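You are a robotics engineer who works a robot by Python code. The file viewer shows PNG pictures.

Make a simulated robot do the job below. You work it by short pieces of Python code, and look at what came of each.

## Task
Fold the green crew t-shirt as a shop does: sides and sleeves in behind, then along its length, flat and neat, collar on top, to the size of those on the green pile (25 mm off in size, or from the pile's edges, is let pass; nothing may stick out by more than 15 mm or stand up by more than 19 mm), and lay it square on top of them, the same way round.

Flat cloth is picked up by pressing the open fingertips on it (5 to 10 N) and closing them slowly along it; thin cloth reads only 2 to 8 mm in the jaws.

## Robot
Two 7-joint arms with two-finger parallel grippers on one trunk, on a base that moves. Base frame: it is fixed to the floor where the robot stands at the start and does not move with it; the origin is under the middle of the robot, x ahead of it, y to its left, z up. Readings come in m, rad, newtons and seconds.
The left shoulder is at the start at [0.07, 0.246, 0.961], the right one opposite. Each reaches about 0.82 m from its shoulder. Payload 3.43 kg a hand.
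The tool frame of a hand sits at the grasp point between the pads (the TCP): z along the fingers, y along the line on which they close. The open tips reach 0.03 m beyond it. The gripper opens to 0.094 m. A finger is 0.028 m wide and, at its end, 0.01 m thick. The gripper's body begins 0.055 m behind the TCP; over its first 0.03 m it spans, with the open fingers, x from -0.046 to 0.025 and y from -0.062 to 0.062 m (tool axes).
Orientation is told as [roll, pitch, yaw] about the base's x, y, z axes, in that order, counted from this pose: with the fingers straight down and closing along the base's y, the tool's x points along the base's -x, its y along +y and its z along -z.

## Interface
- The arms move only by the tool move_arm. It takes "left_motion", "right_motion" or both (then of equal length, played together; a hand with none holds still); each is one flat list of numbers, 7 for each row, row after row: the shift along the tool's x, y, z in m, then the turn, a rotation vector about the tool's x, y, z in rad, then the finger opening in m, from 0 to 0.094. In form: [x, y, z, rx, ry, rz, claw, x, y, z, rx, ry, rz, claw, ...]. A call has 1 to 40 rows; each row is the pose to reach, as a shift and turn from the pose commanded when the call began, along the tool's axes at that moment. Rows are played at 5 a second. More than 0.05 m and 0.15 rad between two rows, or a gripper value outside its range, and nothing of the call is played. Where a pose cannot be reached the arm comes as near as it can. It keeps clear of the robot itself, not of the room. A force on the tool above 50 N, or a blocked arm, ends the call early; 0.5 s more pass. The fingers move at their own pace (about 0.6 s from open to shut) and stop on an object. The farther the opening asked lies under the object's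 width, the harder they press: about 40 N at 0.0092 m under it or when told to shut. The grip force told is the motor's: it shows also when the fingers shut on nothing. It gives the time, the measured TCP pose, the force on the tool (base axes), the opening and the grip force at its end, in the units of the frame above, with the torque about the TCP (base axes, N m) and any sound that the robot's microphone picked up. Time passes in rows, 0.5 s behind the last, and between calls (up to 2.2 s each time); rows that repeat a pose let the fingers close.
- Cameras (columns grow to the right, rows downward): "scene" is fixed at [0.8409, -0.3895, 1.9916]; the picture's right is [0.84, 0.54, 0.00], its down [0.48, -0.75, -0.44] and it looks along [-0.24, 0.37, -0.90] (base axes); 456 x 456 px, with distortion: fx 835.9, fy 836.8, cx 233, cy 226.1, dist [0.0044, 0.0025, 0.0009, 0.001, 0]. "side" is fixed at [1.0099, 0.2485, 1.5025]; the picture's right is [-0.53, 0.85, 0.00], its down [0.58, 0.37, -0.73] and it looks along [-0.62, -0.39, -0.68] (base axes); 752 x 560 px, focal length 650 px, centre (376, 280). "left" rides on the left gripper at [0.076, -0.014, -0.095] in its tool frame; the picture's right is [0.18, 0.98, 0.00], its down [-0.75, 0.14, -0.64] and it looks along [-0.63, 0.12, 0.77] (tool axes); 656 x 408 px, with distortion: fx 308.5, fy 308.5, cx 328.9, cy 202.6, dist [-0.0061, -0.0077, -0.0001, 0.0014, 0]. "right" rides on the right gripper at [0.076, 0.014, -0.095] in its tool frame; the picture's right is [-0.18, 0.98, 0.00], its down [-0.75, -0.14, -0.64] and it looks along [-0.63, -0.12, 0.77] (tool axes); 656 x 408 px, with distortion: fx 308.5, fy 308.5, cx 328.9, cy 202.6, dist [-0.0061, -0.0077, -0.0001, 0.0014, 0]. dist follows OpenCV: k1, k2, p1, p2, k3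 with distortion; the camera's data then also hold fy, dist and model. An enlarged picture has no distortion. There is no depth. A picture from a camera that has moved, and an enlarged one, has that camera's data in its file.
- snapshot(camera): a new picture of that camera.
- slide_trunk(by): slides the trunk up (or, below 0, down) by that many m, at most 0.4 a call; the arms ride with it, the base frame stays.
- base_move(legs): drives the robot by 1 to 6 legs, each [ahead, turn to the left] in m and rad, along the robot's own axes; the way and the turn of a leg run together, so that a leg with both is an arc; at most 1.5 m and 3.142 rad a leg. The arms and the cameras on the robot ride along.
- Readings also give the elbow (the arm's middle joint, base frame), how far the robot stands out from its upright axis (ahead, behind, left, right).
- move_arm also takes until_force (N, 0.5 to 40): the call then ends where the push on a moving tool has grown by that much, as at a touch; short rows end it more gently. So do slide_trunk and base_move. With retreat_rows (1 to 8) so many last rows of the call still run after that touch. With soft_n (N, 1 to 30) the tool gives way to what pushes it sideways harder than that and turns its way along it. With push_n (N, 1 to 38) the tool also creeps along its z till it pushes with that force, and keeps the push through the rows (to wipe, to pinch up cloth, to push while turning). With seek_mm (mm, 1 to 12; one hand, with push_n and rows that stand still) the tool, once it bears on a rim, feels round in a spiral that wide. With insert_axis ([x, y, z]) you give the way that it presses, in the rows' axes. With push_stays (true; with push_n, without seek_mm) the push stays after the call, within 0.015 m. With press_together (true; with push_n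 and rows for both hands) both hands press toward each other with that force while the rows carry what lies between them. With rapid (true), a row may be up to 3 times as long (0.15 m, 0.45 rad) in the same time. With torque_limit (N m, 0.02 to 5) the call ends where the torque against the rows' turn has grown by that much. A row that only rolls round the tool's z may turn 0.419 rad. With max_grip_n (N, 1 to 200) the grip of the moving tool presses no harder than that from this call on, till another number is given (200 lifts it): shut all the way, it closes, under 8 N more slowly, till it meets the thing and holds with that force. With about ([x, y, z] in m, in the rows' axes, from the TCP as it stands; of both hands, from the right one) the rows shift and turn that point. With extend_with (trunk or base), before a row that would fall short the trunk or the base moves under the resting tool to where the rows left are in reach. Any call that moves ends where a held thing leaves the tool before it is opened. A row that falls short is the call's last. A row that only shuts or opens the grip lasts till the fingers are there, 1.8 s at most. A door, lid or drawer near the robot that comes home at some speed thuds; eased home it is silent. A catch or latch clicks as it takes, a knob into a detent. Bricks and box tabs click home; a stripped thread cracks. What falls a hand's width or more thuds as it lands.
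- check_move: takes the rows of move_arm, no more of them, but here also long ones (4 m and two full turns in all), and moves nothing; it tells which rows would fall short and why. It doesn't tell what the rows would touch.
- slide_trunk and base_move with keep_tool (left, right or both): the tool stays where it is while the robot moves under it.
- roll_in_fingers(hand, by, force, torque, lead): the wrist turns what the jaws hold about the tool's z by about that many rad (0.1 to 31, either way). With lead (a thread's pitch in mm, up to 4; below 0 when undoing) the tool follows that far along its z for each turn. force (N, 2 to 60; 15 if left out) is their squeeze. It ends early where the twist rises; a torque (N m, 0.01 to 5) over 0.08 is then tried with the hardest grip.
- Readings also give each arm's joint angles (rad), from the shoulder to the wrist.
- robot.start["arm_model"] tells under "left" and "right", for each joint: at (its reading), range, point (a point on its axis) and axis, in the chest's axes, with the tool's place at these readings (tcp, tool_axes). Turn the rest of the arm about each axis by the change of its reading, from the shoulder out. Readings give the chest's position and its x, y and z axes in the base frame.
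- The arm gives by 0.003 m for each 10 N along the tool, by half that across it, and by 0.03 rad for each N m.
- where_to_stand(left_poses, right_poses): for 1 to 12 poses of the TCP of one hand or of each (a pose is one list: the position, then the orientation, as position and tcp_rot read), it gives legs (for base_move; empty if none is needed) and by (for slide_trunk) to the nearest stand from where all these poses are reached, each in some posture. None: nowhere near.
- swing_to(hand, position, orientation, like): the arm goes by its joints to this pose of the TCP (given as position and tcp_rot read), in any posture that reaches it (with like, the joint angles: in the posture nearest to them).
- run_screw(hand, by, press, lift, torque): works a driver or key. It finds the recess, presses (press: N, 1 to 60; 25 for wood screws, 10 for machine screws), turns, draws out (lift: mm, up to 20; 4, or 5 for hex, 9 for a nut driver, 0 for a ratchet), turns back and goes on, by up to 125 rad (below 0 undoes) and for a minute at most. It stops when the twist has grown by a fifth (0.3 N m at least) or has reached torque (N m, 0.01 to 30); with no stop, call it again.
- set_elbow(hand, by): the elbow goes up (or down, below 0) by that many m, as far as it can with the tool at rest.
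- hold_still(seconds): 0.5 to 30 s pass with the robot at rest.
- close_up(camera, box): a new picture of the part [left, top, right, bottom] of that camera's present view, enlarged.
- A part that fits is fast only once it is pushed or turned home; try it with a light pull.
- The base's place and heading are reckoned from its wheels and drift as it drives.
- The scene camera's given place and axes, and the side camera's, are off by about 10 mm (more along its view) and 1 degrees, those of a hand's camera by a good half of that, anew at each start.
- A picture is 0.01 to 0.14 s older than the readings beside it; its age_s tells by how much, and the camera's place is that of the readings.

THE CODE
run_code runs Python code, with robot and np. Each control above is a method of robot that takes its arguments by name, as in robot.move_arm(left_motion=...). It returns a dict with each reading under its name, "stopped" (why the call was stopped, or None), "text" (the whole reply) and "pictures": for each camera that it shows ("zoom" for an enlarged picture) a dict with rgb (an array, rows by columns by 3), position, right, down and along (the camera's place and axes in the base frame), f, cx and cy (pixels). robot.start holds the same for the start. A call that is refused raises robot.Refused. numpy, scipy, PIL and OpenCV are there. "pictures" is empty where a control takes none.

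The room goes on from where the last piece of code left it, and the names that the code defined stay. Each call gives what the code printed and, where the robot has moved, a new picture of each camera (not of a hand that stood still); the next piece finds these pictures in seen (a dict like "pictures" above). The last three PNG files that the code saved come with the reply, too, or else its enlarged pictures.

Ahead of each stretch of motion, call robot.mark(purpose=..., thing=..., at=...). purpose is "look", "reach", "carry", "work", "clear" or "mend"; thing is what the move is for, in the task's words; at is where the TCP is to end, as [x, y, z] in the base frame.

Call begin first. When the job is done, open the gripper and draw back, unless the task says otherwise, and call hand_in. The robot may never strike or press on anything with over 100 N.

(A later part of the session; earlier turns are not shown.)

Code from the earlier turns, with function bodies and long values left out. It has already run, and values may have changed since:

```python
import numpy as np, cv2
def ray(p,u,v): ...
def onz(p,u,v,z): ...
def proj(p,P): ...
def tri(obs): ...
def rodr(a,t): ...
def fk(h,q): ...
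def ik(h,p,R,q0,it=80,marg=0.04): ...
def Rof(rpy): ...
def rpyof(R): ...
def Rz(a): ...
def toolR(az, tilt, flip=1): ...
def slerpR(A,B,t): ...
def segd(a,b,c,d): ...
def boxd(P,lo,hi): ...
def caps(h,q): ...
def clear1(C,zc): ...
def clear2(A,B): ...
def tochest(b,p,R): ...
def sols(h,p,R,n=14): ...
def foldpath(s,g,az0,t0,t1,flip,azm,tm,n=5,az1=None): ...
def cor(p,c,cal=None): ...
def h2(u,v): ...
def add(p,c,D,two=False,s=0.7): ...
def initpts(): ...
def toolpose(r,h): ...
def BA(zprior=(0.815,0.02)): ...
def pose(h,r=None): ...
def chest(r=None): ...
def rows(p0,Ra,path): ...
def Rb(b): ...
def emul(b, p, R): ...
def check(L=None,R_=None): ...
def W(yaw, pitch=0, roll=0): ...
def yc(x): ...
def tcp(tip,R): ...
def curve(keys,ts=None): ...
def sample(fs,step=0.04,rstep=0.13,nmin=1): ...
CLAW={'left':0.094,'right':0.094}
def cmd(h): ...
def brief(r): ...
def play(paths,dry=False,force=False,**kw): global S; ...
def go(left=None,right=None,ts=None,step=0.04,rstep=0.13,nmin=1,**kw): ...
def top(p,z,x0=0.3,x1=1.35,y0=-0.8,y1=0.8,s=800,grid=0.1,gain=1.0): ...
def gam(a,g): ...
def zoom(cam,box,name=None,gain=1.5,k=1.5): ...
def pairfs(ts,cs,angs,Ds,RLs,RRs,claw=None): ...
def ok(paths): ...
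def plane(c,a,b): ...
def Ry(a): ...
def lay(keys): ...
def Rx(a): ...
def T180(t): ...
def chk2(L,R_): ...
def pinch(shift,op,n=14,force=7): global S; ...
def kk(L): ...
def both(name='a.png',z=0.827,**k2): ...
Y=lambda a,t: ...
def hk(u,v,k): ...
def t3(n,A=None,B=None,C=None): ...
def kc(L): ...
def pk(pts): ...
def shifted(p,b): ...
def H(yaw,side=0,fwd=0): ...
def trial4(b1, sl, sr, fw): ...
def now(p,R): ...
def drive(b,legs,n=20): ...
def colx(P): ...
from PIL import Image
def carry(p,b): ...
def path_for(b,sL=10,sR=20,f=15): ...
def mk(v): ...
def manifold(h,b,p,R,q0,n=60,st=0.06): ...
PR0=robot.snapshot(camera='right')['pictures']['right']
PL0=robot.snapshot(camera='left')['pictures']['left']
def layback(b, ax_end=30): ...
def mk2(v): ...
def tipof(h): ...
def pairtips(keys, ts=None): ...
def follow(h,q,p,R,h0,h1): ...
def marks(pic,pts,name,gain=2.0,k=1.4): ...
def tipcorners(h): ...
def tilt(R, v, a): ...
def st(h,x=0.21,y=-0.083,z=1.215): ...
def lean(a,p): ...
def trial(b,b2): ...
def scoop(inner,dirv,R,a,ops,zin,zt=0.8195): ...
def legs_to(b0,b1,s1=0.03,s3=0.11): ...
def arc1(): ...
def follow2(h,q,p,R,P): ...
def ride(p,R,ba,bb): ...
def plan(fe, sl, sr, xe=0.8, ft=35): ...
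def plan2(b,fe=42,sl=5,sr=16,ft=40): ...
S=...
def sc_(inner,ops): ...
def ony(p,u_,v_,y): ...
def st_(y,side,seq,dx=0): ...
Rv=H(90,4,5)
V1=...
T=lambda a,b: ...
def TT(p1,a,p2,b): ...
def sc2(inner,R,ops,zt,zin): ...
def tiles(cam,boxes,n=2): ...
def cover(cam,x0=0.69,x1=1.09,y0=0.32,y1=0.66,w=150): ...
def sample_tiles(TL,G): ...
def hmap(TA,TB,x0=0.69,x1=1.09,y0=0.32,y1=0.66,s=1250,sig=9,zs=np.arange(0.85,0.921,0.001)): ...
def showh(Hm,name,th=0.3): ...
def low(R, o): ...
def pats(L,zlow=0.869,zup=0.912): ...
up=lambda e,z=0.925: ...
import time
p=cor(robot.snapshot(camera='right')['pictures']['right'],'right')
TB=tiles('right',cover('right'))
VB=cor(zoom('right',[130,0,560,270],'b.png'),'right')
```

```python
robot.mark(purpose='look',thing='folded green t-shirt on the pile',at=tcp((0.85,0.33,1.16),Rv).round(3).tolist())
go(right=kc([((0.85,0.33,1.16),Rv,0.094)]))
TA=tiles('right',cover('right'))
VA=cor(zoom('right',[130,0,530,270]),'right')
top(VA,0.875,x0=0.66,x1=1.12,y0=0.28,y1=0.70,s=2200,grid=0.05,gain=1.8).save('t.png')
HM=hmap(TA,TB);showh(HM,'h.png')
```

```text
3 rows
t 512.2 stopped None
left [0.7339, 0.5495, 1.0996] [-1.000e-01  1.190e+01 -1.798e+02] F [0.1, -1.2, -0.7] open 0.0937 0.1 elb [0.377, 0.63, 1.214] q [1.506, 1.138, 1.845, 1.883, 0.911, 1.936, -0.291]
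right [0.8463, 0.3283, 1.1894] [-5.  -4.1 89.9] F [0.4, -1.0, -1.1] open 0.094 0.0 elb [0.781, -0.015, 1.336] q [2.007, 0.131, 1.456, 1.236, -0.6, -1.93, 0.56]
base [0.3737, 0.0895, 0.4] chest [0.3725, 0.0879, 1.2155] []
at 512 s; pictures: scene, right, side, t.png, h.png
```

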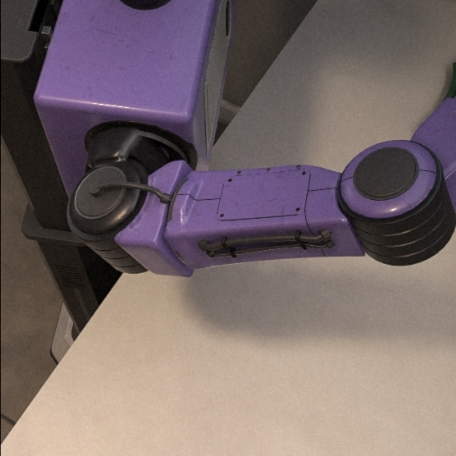

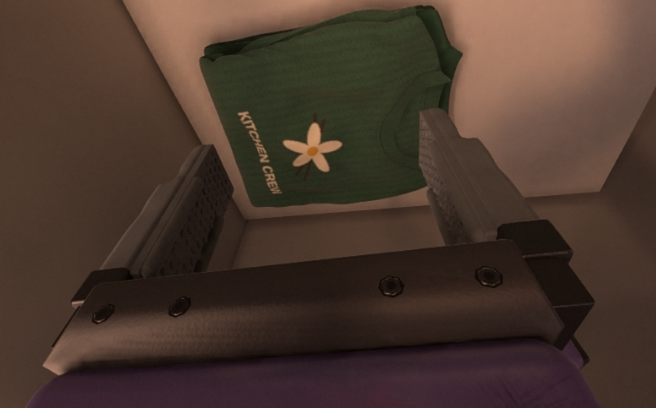

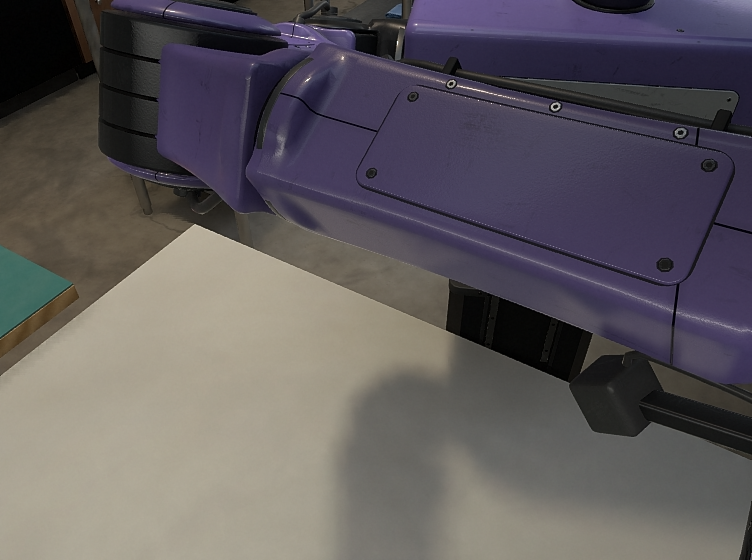

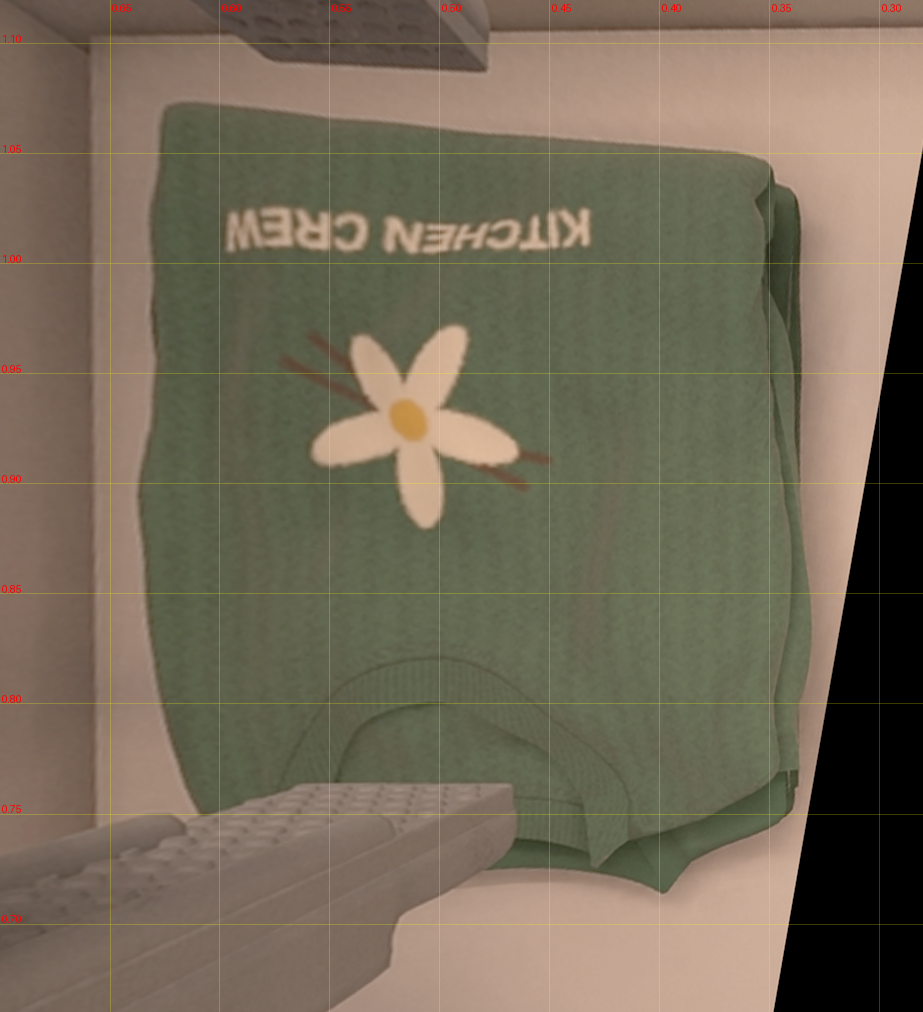

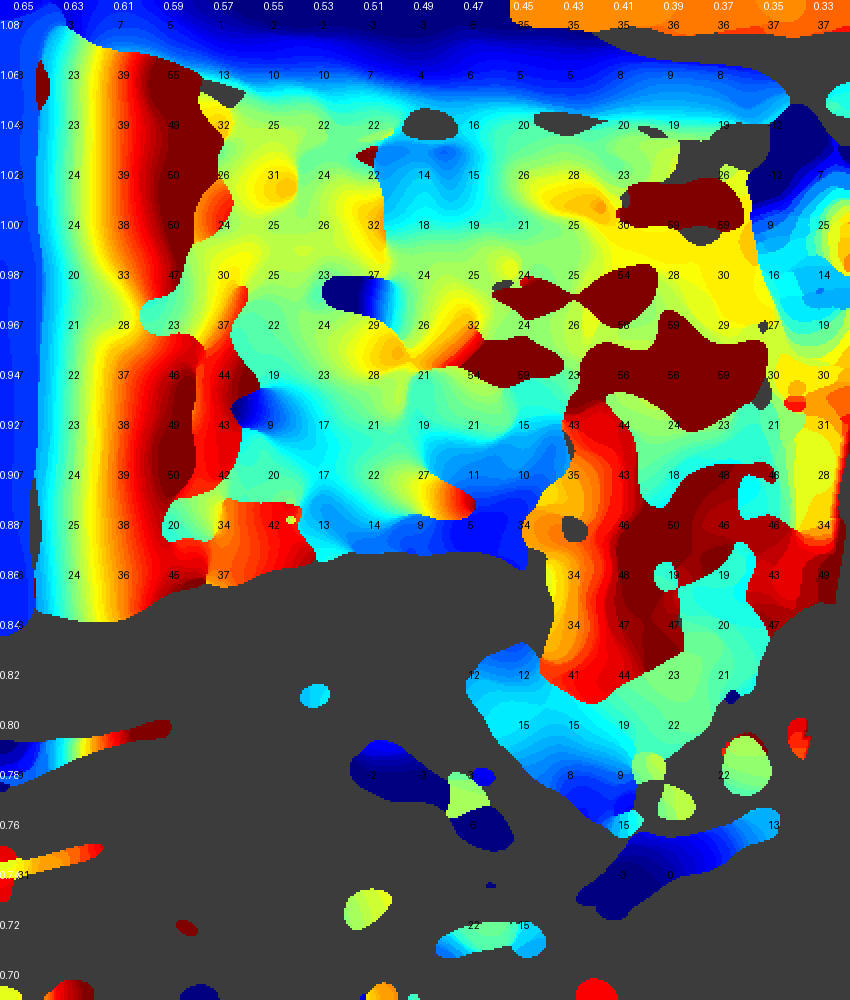

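```python
def shifted(T,dy=0,dx=0,dz=0):
    out=[]
    for p in T:
        q=dict(p);q['position']=np.array(p['position'])+[dx,dy,dz];out.append(q)
    return out
print([np.round(p['position'],4).tolist() for p in TB[::2]])
print([np.round(p['position'],4).tolist() for p in TA[::2]])
res={}
for dy in np.arange(-0.003,0.0031,0.001):
    Zm,Q,X,Y=hmap(TA,shifted(TB,dy),x0=0.80,x1=1.04,y0=0.37,y1=0.61,s=1250,zs=np.arange(0.86,0.91,0.002))
    res[round(dy,4)]=(Zm,Q)
    n=len(X);print(round(dy,4),[[round(float(np.median(Q[i*n//3:(i+1)*n//3,j*n//3:(j+1)*n//3])),2) for j in range(3)] for i in range(3)])
```

```text
[[0.8913, 0.2424, 1.2369], [0.8913, 0.2424, 1.2369], [0.8913, 0.2424, 1.2369], [0.8913, 0.2424, 1.2369], [0.8913, 0.2424, 1.2369], [0.8913, 0.2424, 1.2369]]
[[0.818, 0.242, 1.2812], [0.818, 0.242, 1.2812], [0.818, 0.242, 1.2812], [0.818, 0.242, 1.2812], [0.818, 0.242, 1.2812]]
-0.003 [[0.94, 0.84, 0.61], [0.88, 0.91, 0.52], [0.15, 0.18, 0.42]]
-0.002 [[0.94, 0.95, 0.94], [0.93, 0.96, 0.89], [0.17, 0.24, 0.86]]
-0.001 [[0.79, 0.78, 0.8], [0.78, 0.9, 0.79], [0.16, 0.25, 0.81]]
0.0 [[0.6, 0.5, 0.36], [0.69, 0.75, 0.38], [0.15, 0.2, 0.39]]
0.001 [[0.47, 0.33, 0.16], [0.71, 0.58, 0.28], [0.13, 0.17, 0.3]]
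0.002 [[0.39, 0.21, 0.07], [0.65, 0.43, 0.17], [0.14, 0.16, 0.14]]
0.003 [[0.32, 0.13, 0.02], [0.52, 0.31, 0.06], [0.14, 0.12, -0.0]]
at 512 s; pictures: none, as the robot has not moved
```

```python
HM=hmap(TA,shifted(TB,-0.0018),sig=7,zs=np.arange(0.845,0.921,0.001));showh(HM,'h.png',th=0.5)
Zm,Q,X,Y=HM
m=(Q>0.8)&(X[:,None]<1.04)&(X[:,None]>0.76)&(Y[None]>0.36)&(Y[None]<0.61)
print(np.round((np.percentile(Zm[m],[1,5,25,50,75,95,99,99.9])-0.862)*1000,1))
```

```text
[-2.  5. 15. 18. 21. 25. 28. 33.]
at 512 s; pictures: h.png
```

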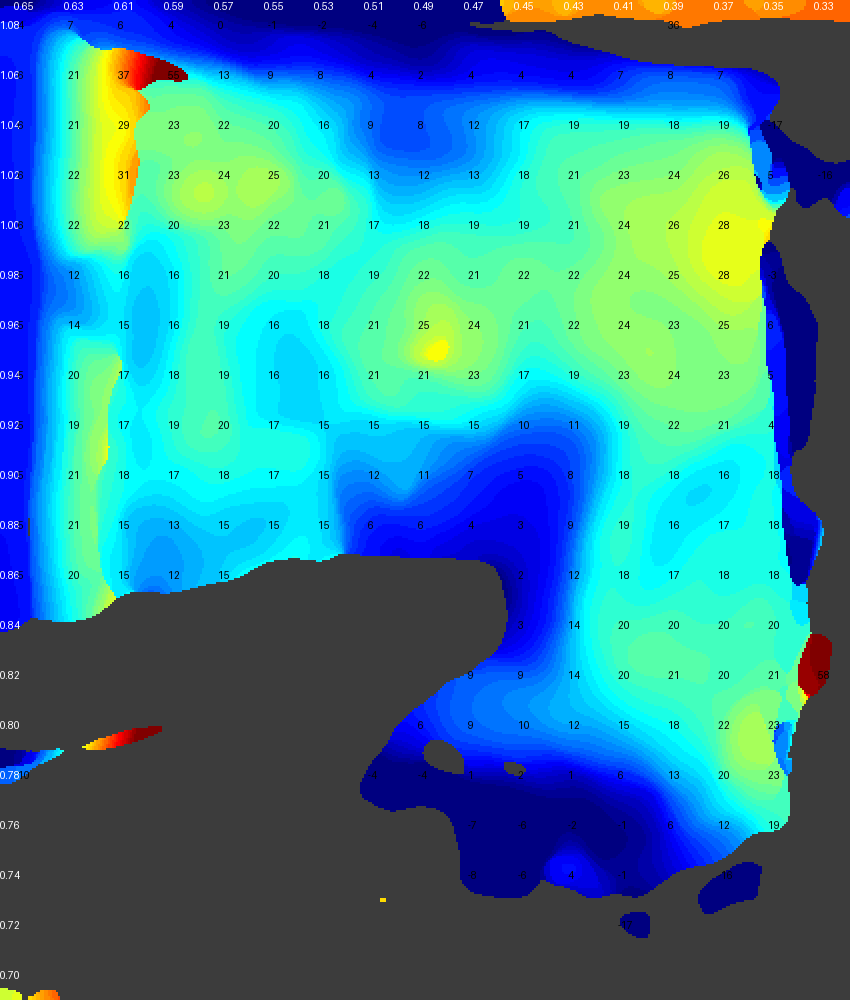

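```python
for k,v in list(globals().items()):
    if isinstance(v,dict) and 'rgb' in v and 'position' in v:
        pos=np.array(v['position'])
        if pos[1]>0.15 and pos[0]>0.55 and pos[2]<1.45: print(k,np.round(pos,3),np.round(v['along'],2),v['rgb'].shape[:2],round(v['f']))
```

```text
p [0.775 0.274 1.014] [ 0.12  0.81 -0.57] (408, 656) 308
zc [0.917 0.269 0.998] [ 0.4   0.87 -0.3 ] (412, 656) 500
cl [0.732 0.293 1.267] [-0.58  0.09 -0.81] (408, 656) 308
pl [0.665 0.515 1.043] [ 0.02  0.68 -0.74] (408, 656) 308
pr [0.64  0.269 1.033] [ 0.25  0.77 -0.59] (408, 656) 308
Za [0.767 0.226 1.036] [-0.47  0.3  -0.83] (412, 656) 524
Zb [0.584 0.282 1.024] [-0.63 -0.12 -0.77] (412, 656) 662
za [0.918 0.269 0.998] [ 0.39  0.87 -0.3 ] (412, 656) 500
zb [0.917 0.269 0.943] [ 0.4   0.87 -0.29] (412, 656) 500
zl [0.665 0.515 1.043] [ 0.02  0.68 -0.74] (412, 656) 558
PR0 [0.636 0.258 1.328] [ 0.22  0.69 -0.69] (408, 656) 308
PL0 [0.663 0.471 1.331] [-0.02  0.7  -0.72] (408, 656) 308
zr [0.64  0.269 1.033] [ 0.25  0.77 -0.59] (412, 656) 410
V1 [0.829 0.256 1.282] [ 0.18  0.68 -0.71] (412, 656) 465
zr2 [0.743 0.292 1.045] [ 0.19  0.7  -0.69] (412, 656) 663
zl2 [0.765 0.506 1.044] [-0.04  0.66 -0.75] (412, 656) 663
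zr3 [0.676 0.323 0.999] [ 0.38  0.75 -0.54] (412, 656) 410
zl3 [0.693 0.506 1.021] [ 0.16  0.61 -0.78] (412, 656) 410
zr4 [0.639 0.319 1.033] [ 0.19  0.77 -0.61] (412, 656) 410
V2 [0.82  0.242 1.282] [ 0.18  0.68 -0.71] (412, 656) 465
zr5 [0.775 0.274 1.014] [ 0.12  0.81 -0.57] (412, 656) 410
zA [0.78  0.278 1.011] [ 0.12  0.81 -0.57] (412, 656) 742
zB [0.78  0.278 1.011] [ 0.12  0.81 -0.57] (412, 656) 773
VB [0.891 0.242 1.237] [ 0.22  0.7  -0.67] (412, 656) 465
VA [0.818 0.242 1.281] [ 0.18  0.68 -0.71] (412, 656) 465
at 512 s; pictures: none, as the robot has not moved
```

```python
ims=[top(q,0.855,x0=0.66,x1=1.12,y0=0.28,y1=0.70,s=1200,grid=0.05,gain=1.8) for q in (PR0,PL0,V1)]
I=Image.new('RGB',(sum(i.width for i in ims),ims[0].height))
x=0
for i in ims: I.paste(i,(x,0));x+=i.width
I.save('t.png')
import glob,os
print([(f,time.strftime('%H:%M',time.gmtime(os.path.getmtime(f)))) for f in sorted(glob.glob('*.png'),key=os.path.getmtime)])
for k,v in list(globals().items()):
    if isinstance(v,(dict,list)) and k not in('S',):
        try:
            it=v.items() if isinstance(v,dict) else enumerate(v)
            for kk_,w in it:
                if isinstance(w,dict) and 'rgb' in w and 'position' in w and k not in('TA','TB'):
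                    pos=np.array(w['position'])
                    if pos[1]>0.15 and pos[0]>0.5 and pos[2]<1.45: print(k,kk_,np.round(pos,3),np.round(w['along'],2),w['rgb'].shape[:2],round(w['f']))
        except Exception as e: pass
```

```text
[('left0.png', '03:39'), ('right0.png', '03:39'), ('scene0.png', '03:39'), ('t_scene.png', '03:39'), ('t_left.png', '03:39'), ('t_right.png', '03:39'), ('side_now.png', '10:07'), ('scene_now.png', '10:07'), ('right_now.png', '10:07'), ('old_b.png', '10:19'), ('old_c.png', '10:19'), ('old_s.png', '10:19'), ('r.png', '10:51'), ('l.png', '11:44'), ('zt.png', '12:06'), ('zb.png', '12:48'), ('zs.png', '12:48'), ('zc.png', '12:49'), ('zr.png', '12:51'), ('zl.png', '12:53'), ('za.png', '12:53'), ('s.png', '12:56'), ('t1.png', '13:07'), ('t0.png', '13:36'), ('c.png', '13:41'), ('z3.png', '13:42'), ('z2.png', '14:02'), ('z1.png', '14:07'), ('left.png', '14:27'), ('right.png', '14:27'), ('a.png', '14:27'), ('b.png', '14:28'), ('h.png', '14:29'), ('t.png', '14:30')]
seen right [0.824 0.245 1.277] [ 0.19  0.68 -0.71] (408, 656) 308
seen left [0.789 0.563 1.208] [-0.46 -0.12 -0.88] (408, 656) 308
P6 left [0.617 0.235 1.074] [-0.06  0.63 -0.77] (408, 656) 308
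P8 left [0.501 0.162 1.045] [ 0.29 -0.12 -0.95] (408, 656) 308
PA right [0.767 0.226 1.036] [-0.47  0.3  -0.83] (408, 656) 308
PA left [0.584 0.282 1.024] [-0.63 -0.12 -0.77] (408, 656) 308
PB right [0.914 0.154 1.271] [-0.4   0.41 -0.82] (408, 656) 308
PB left [0.729 0.3   1.27 ] [-0.58  0.08 -0.81] (408, 656) 308
PC right [0.646 0.272 1.03 ] [ 0.25  0.77 -0.59] (408, 656) 308
PC left [0.669 0.52  1.047] [ 0.02  0.67 -0.74] (408, 656) 308
PD left [0.656 0.505 1.047] [-0.03  0.61 -0.79] (408, 656) 308
PD right [0.639 0.319 1.033] [ 0.19  0.77 -0.61] (408, 656) 308
at 512 s; pictures: t.png
```

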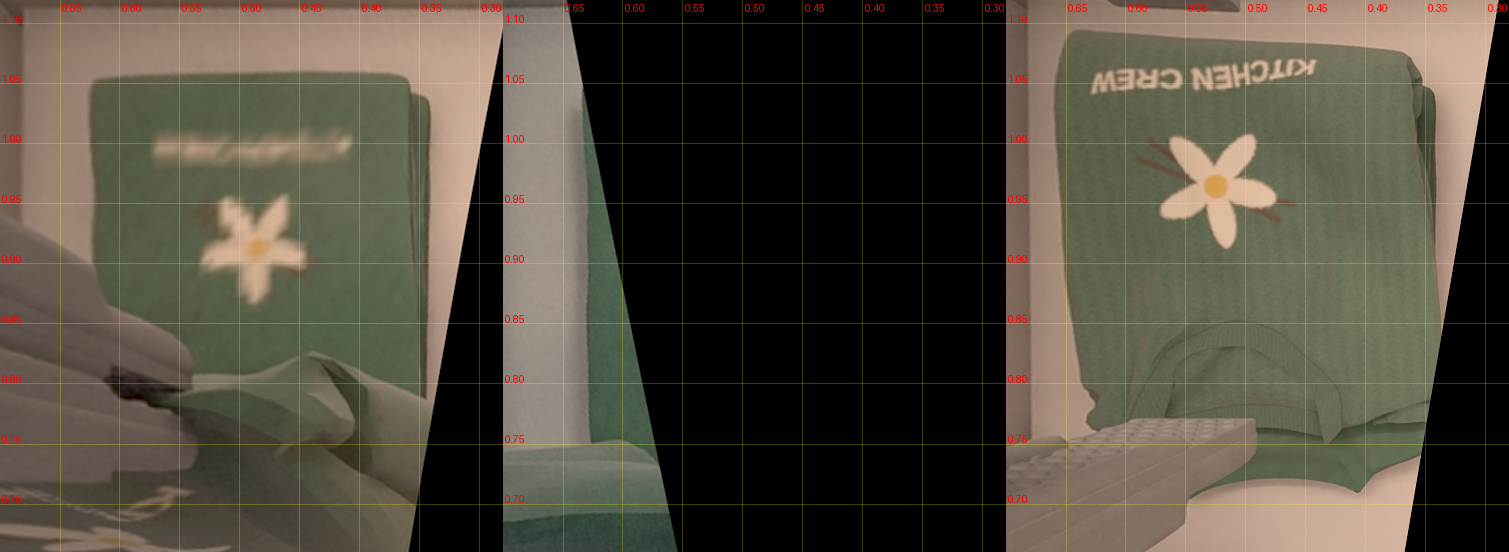

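```python
Rt=H(90,0,0)
keys=[((0.905,0.31,0.96),H(90,1,1),0.05),((0.92,0.312,0.858),Rt,0.036)]
test=keys+[((0.92,0.348,0.858),Rt,0.036),((0.875,0.315,0.858),Rt,0.036),((0.83,0.315,0.858),Rt,0.036),((0.83,0.346,0.858),Rt,0.036)]
fs={'right':curve([(*cmd('right'),CLAW['right'])]+kc(test))}
print(ok(sample(fs)))
# far wall and corner, from the two views
print(np.round(onz(VB,347/1.5,497/1.5,0.821),3))
```

```text
(True, 'every row is in reach')
[1.143 0.717 0.821]
at 512 s; pictures: scene, side
```

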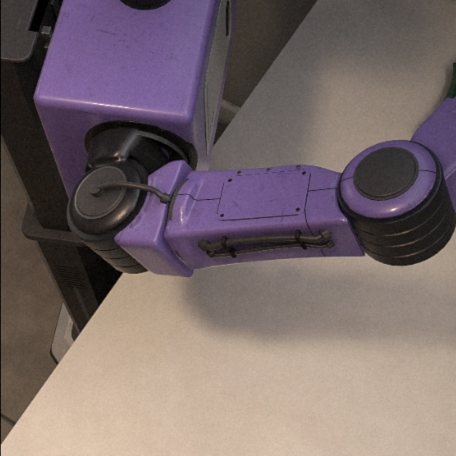

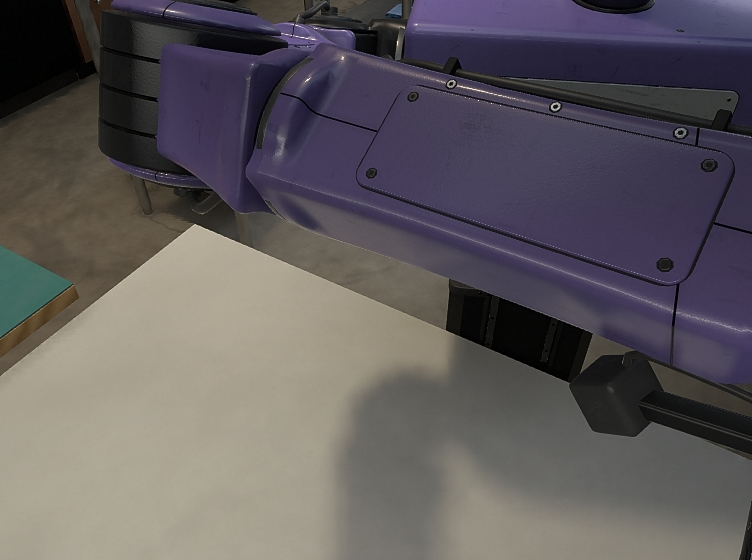

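```python
robot.mark(purpose='reach',thing='right edge of the folded green t-shirt',at=tcp((0.83,0.314,0.858),Rt).round(3).tolist())
go(right=kc([((0.833,0.312,0.95),H(90,1,1),0.045),((0.83,0.314,0.858),Rt,0.036)]),ts=[0,0.7,1])
E1=cor(zoom('right',[100,0,556,286],'a.png',gain=1.9,k=2),'right')
top(E1,0.868,x0=0.72,x1=1.0,y0=0.28,y1=0.45,s=3500,grid=0.02,gain=1.8).save('t.png')
```

```text
9 rows
t 514.5 stopped None
left [0.7338, 0.5496, 1.0995] [  -0.2   11.9 -179.8] F [-0.3, -1.5, -0.8] open 0.0937 0.2 elb [0.377, 0.63, 1.214] q [1.506, 1.14, 1.845, 1.885, 0.911, 1.937, -0.291]
right [0.8289, 0.3145, 0.8876] [ 0.1 -0.2 89.9] F [-0.2, -0.9, 0.1] open 0.0371 0.1 elb [0.802, -0.003, 1.186] q [1.501, 0.117, 1.253, 1.286, -1.121, -1.466, 0.433]
base [0.3737, 0.0894, 0.4] chest [0.3727, 0.0878, 1.2151] []
at 515 s; pictures: scene, right, side, a.png, t.png
```

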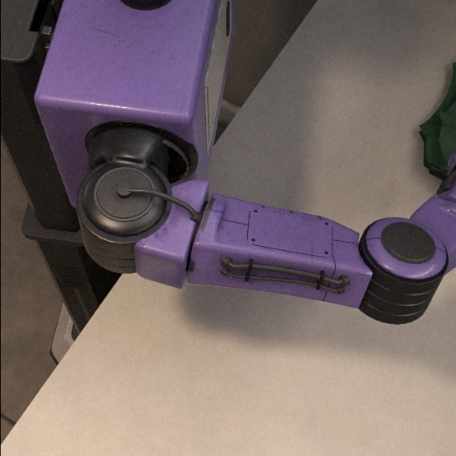

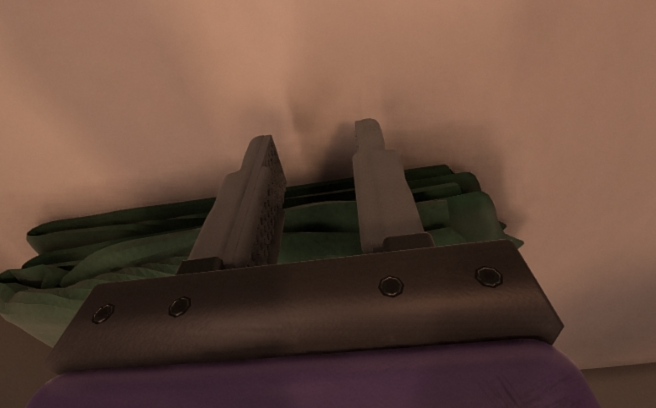

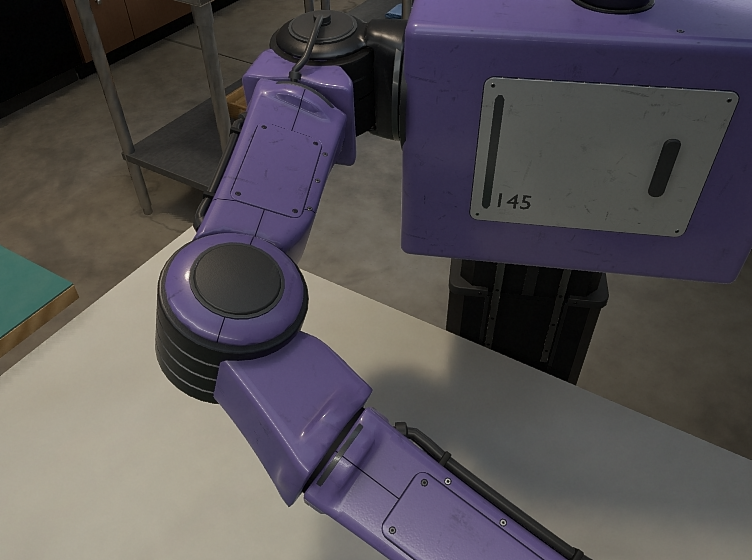

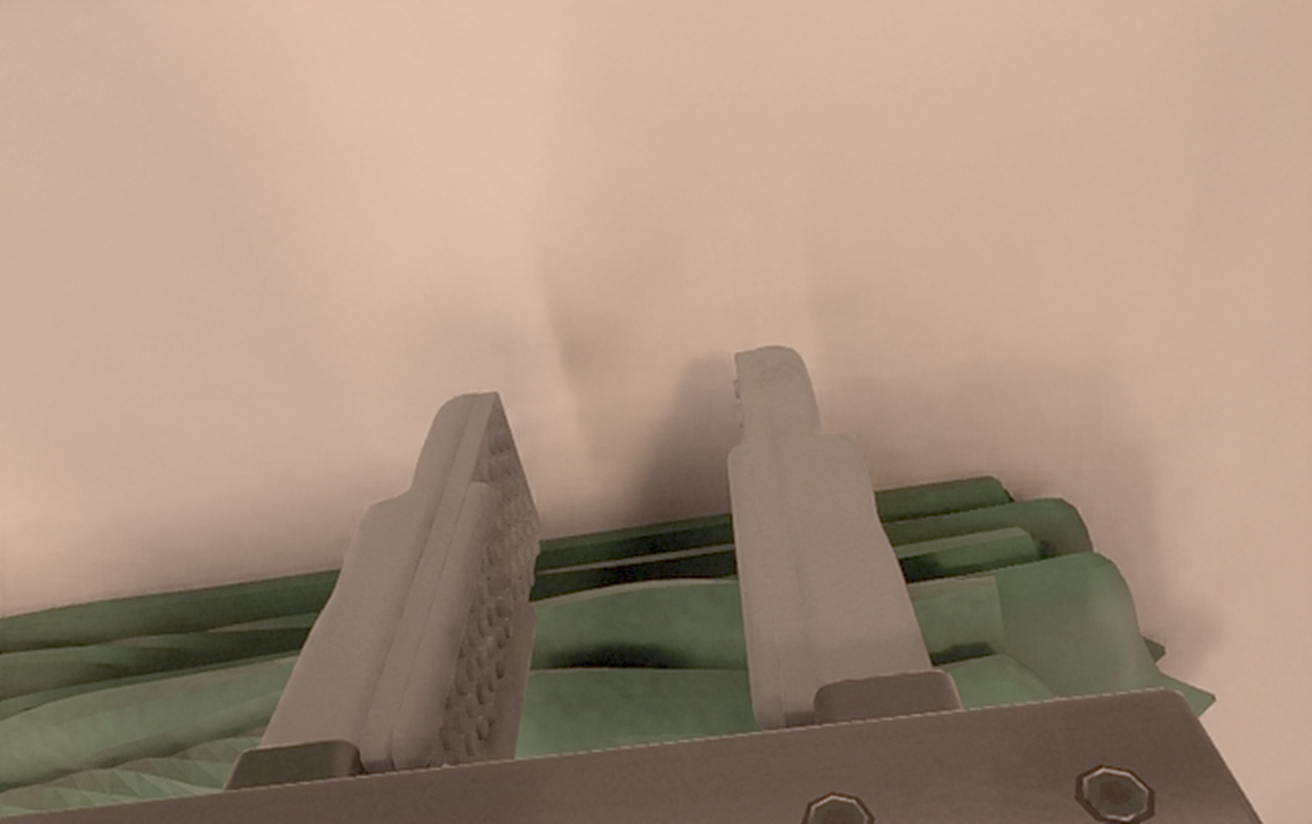

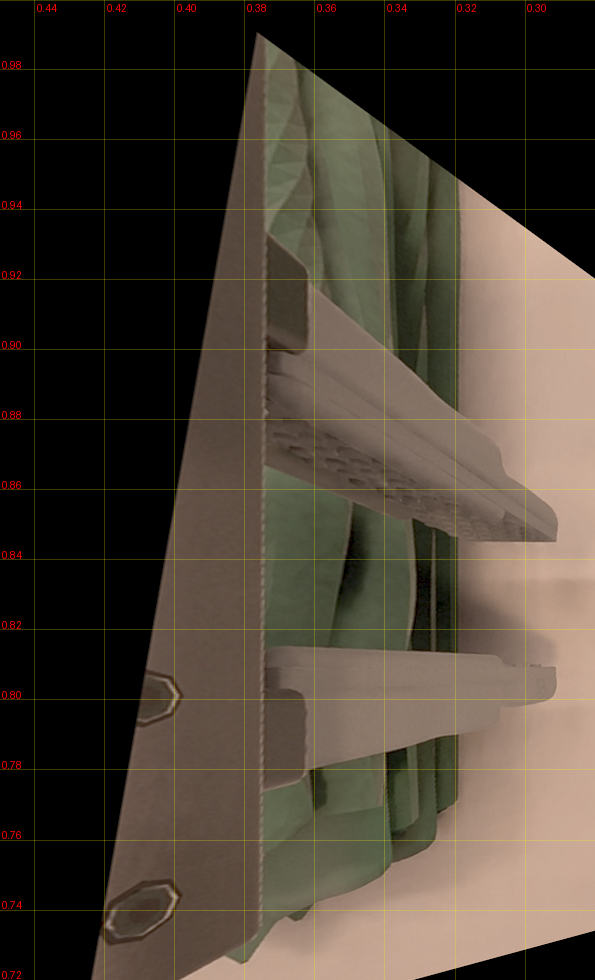

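```python
robot.mark(purpose='work',thing='right edge of the folded green t-shirt',at=tcp((0.83,0.343,0.858),Rt).round(3).tolist())
go(right=kc([((0.83,0.343,0.858),Rt,0.036)]),step=0.008,until_force=4)
zoom('right',[100,60,556,346],'a.png',gain=1.9,k=1.5)
robot.mark(purpose='reach',thing='right edge of the folded green t-shirt',at=tcp((0.92,0.318,0.858),Rt).round(3).tolist())
go(right=kc([((0.834,0.322,0.858),Rt,0.036),((0.875,0.314,0.858),Rt,0.036),((0.92,0.318,0.858),Rt,0.036)]),step=0.025)
E2=cor(zoom('right',[150,40,606,326],'b.png',gain=1.9,k=2),'right')
top(E2,0.868,x0=0.72,x1=1.06,y0=0.28,y1=0.45,s=3000,grid=0.02,gain=1.8).save('t.png')
```

```text
5 rows
t 516.7 stopped None
left [0.7339, 0.5496, 1.0996] [  -0.2   11.9 -179.8] F [-0.2, -1.6, -0.9] open 0.0937 0.0 elb [0.377, 0.63, 1.214] q [1.506, 1.14, 1.845, 1.885, 0.911, 1.937, -0.291]
right [0.829, 0.3429, 0.8881] [ 0.1  0.  89.9] F [-0.2, -1.3, 0.2] open 0.0339 0.1 elb [0.788, 0.026, 1.182] q [1.487, 0.007, 1.257, 1.134, -1.082, -1.484, 0.396]
base [0.3737, 0.0894, 0.4] chest [0.3728, 0.0877, 1.2151] []
6 rows
t 518.5 stopped None
left [0.734, 0.5498, 1.0996] [  -0.2   11.9 -179.8] F [0.1, -1.1, -0.2] open 0.0937 0.0 elb [0.377, 0.63, 1.214] q [1.508, 1.14, 1.845, 1.885, 0.911, 1.937, -0.293]
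right [0.9191, 0.3184, 0.8876] [ 0.2  0.  89.9] F [-0.1, -0.4, 0.1] open 0.0368 0.0 elb [0.788, 0.023, 1.169] q [1.436, 0.017, 1.316, 0.848, -1.047, -1.536, 0.12]
base [0.3737, 0.0894, 0.4] chest [0.3728, 0.0879, 1.2148] []
at 518 s; pictures: scene, right, side, a.png, b.png, t.png
```

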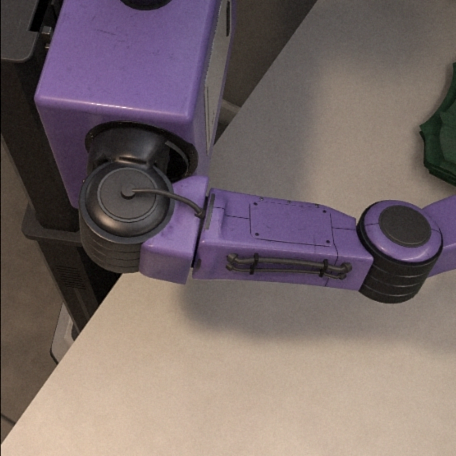

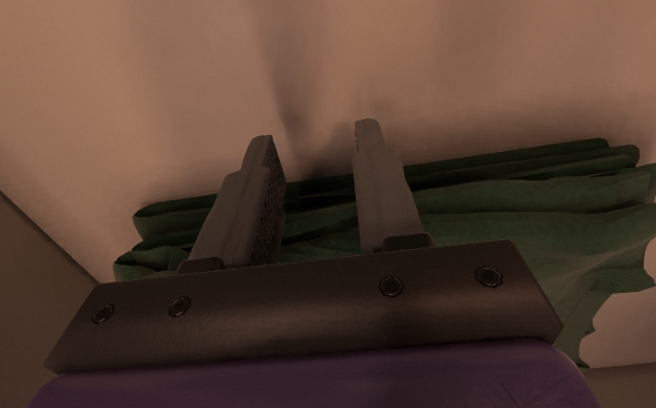

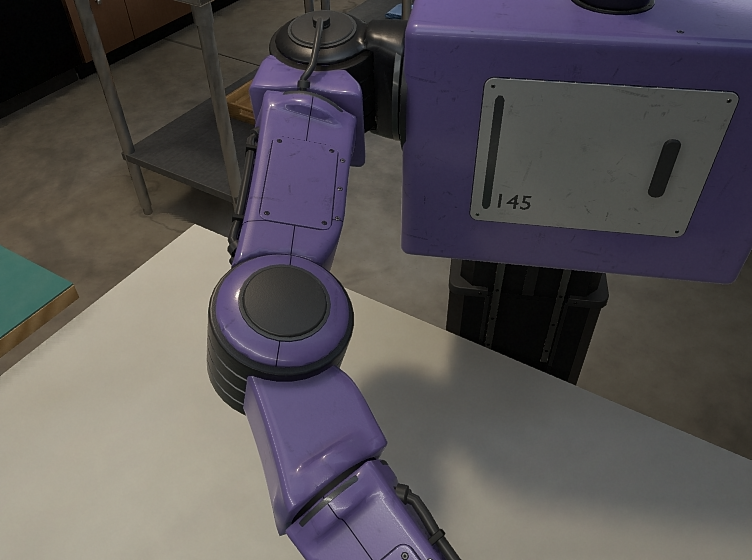

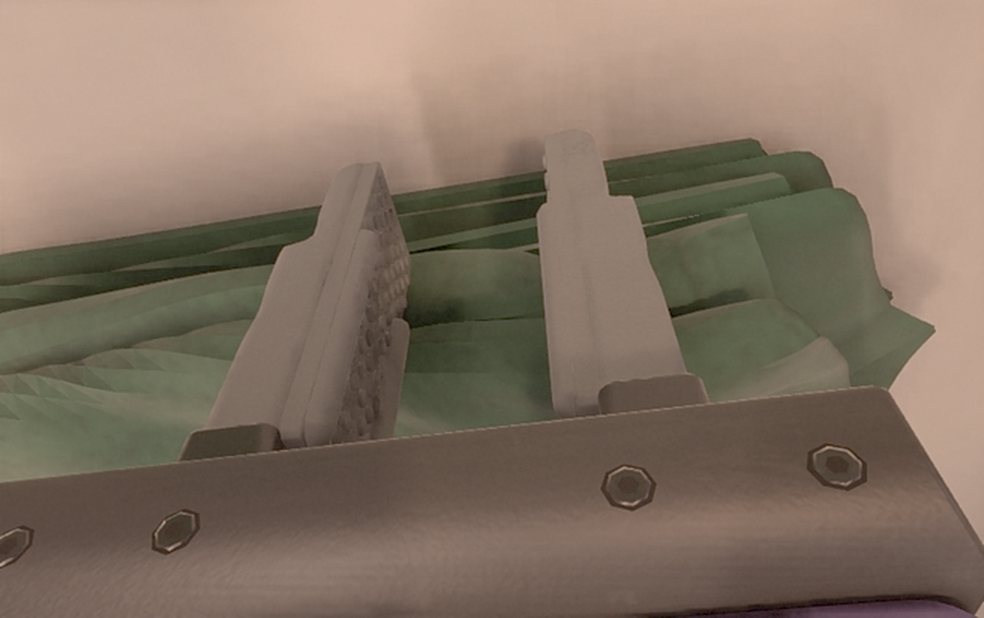

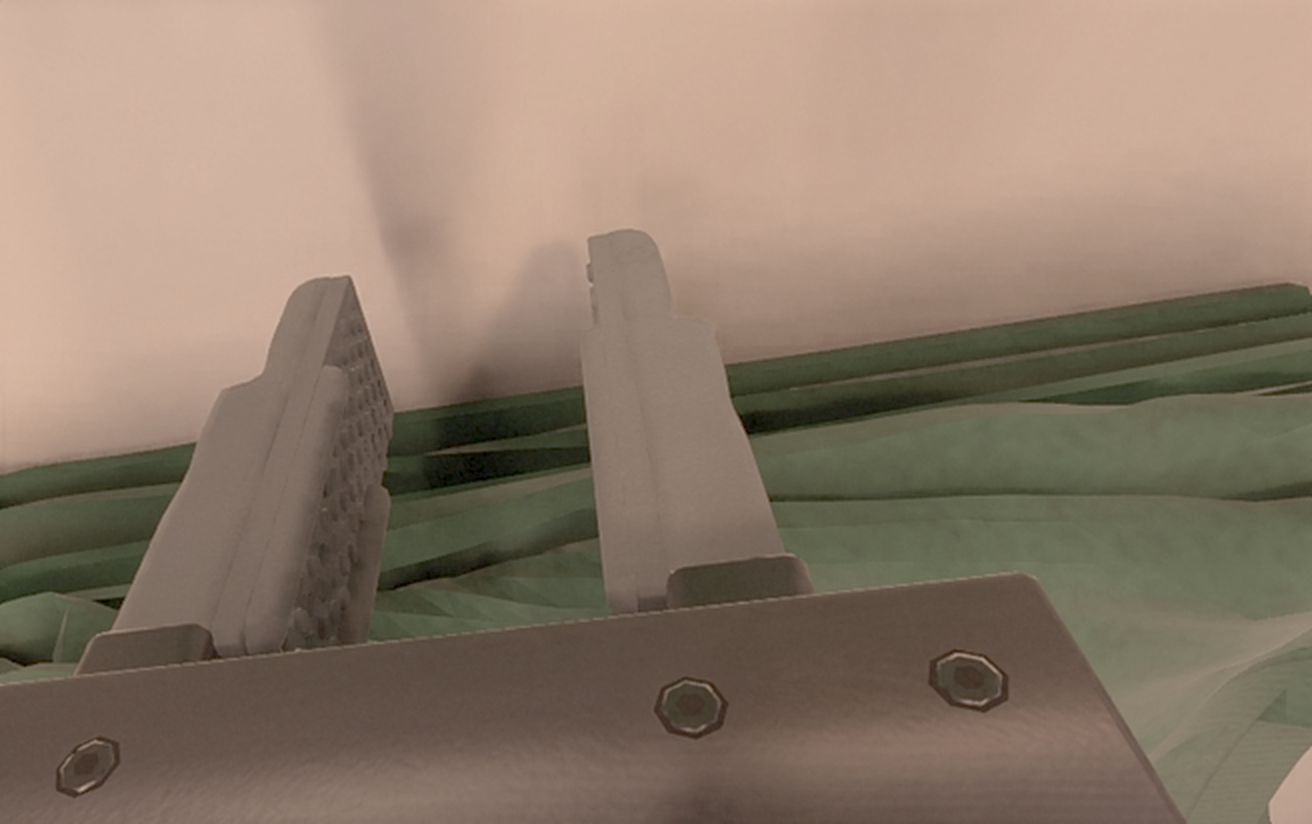

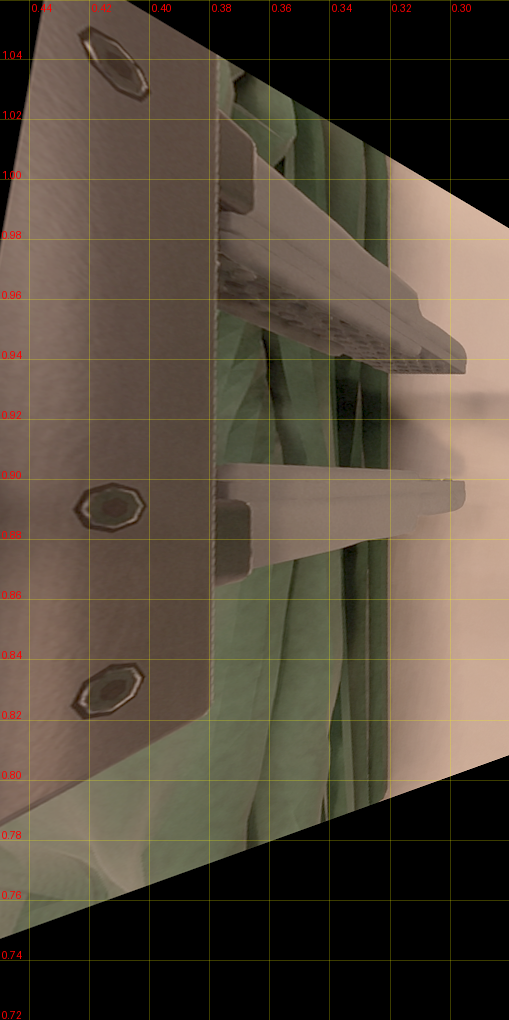

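```python
robot.mark(purpose='work',thing='right edge of the folded green t-shirt',at=tcp((0.915,0.357,0.8635),Rt).round(3).tolist())
go(right=kc([((0.917,0.336,0.859),Rt,0.036),((0.916,0.346,0.863),Rt,0.036),((0.915,0.357,0.8635),Rt,0.036)]),step=0.008,until_force=4)
zoom('right',[100,60,556,346],'a.png',gain=1.9,k=1.5)
robot.mark(purpose='reach',thing='right edge of the folded green t-shirt',at=tcp((0.83,0.32,0.858),Rt).round(3).tolist())
go(right=kc([((0.912,0.328,0.862),Rt,0.036),((0.875,0.317,0.859),Rt,0.036),((0.83,0.32,0.858),Rt,0.036)]),step=0.025)
E3=cor(zoom('right',[50,40,506,326],'b.png',gain=1.9,k=2),'right')
top(E3,0.868,x0=0.72,x1=1.06,y0=0.28,y1=0.45,s=3000,grid=0.02,gain=1.8).save('t.png')
```

```text
7 rows
t 521.0 stopped None
left [0.7339, 0.5495, 1.0997] [  -0.2   11.9 -179.8] F [0.1, -1.4, -0.1] open 0.0937 0.2 elb [0.377, 0.63, 1.214] q [1.506, 1.14, 1.845, 1.883, 0.911, 1.937, -0.293]
right [0.9138, 0.3566, 0.8934] [-0.1 -0.1 89.9] F [-0.1, -1.7, 0.0] open 0.0339 0.0 elb [0.754, 0.072, 1.163] q [1.41, -0.187, 1.321, 0.553, -1.004, -1.573, 0.045]
base [0.3737, 0.0894, 0.4] chest [0.3727, 0.0876, 1.2148] []
6 rows
t 522.9 stopped None
left [0.7341, 0.5496, 1.0996] [  -0.2   11.9 -179.8] F [0.3, -1.2, 0.0] open 0.0937 0.0 elb [0.377, 0.63, 1.214] q [1.504, 1.14, 1.845, 1.885, 0.911, 1.936, -0.291]
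right [0.8291, 0.3197, 0.8879] [ 0.   0.  89.9] F [-0.3, 0.1, -0.4] open 0.0368 0.0 elb [0.8, 0.003, 1.185] q [1.496, 0.096, 1.258, 1.257, -1.117, -1.477, 0.431]
base [0.3737, 0.0895, 0.4] chest [0.3729, 0.0877, 1.2156] []
at 523 s; pictures: scene, right, side, a.png, b.png, t.png
```

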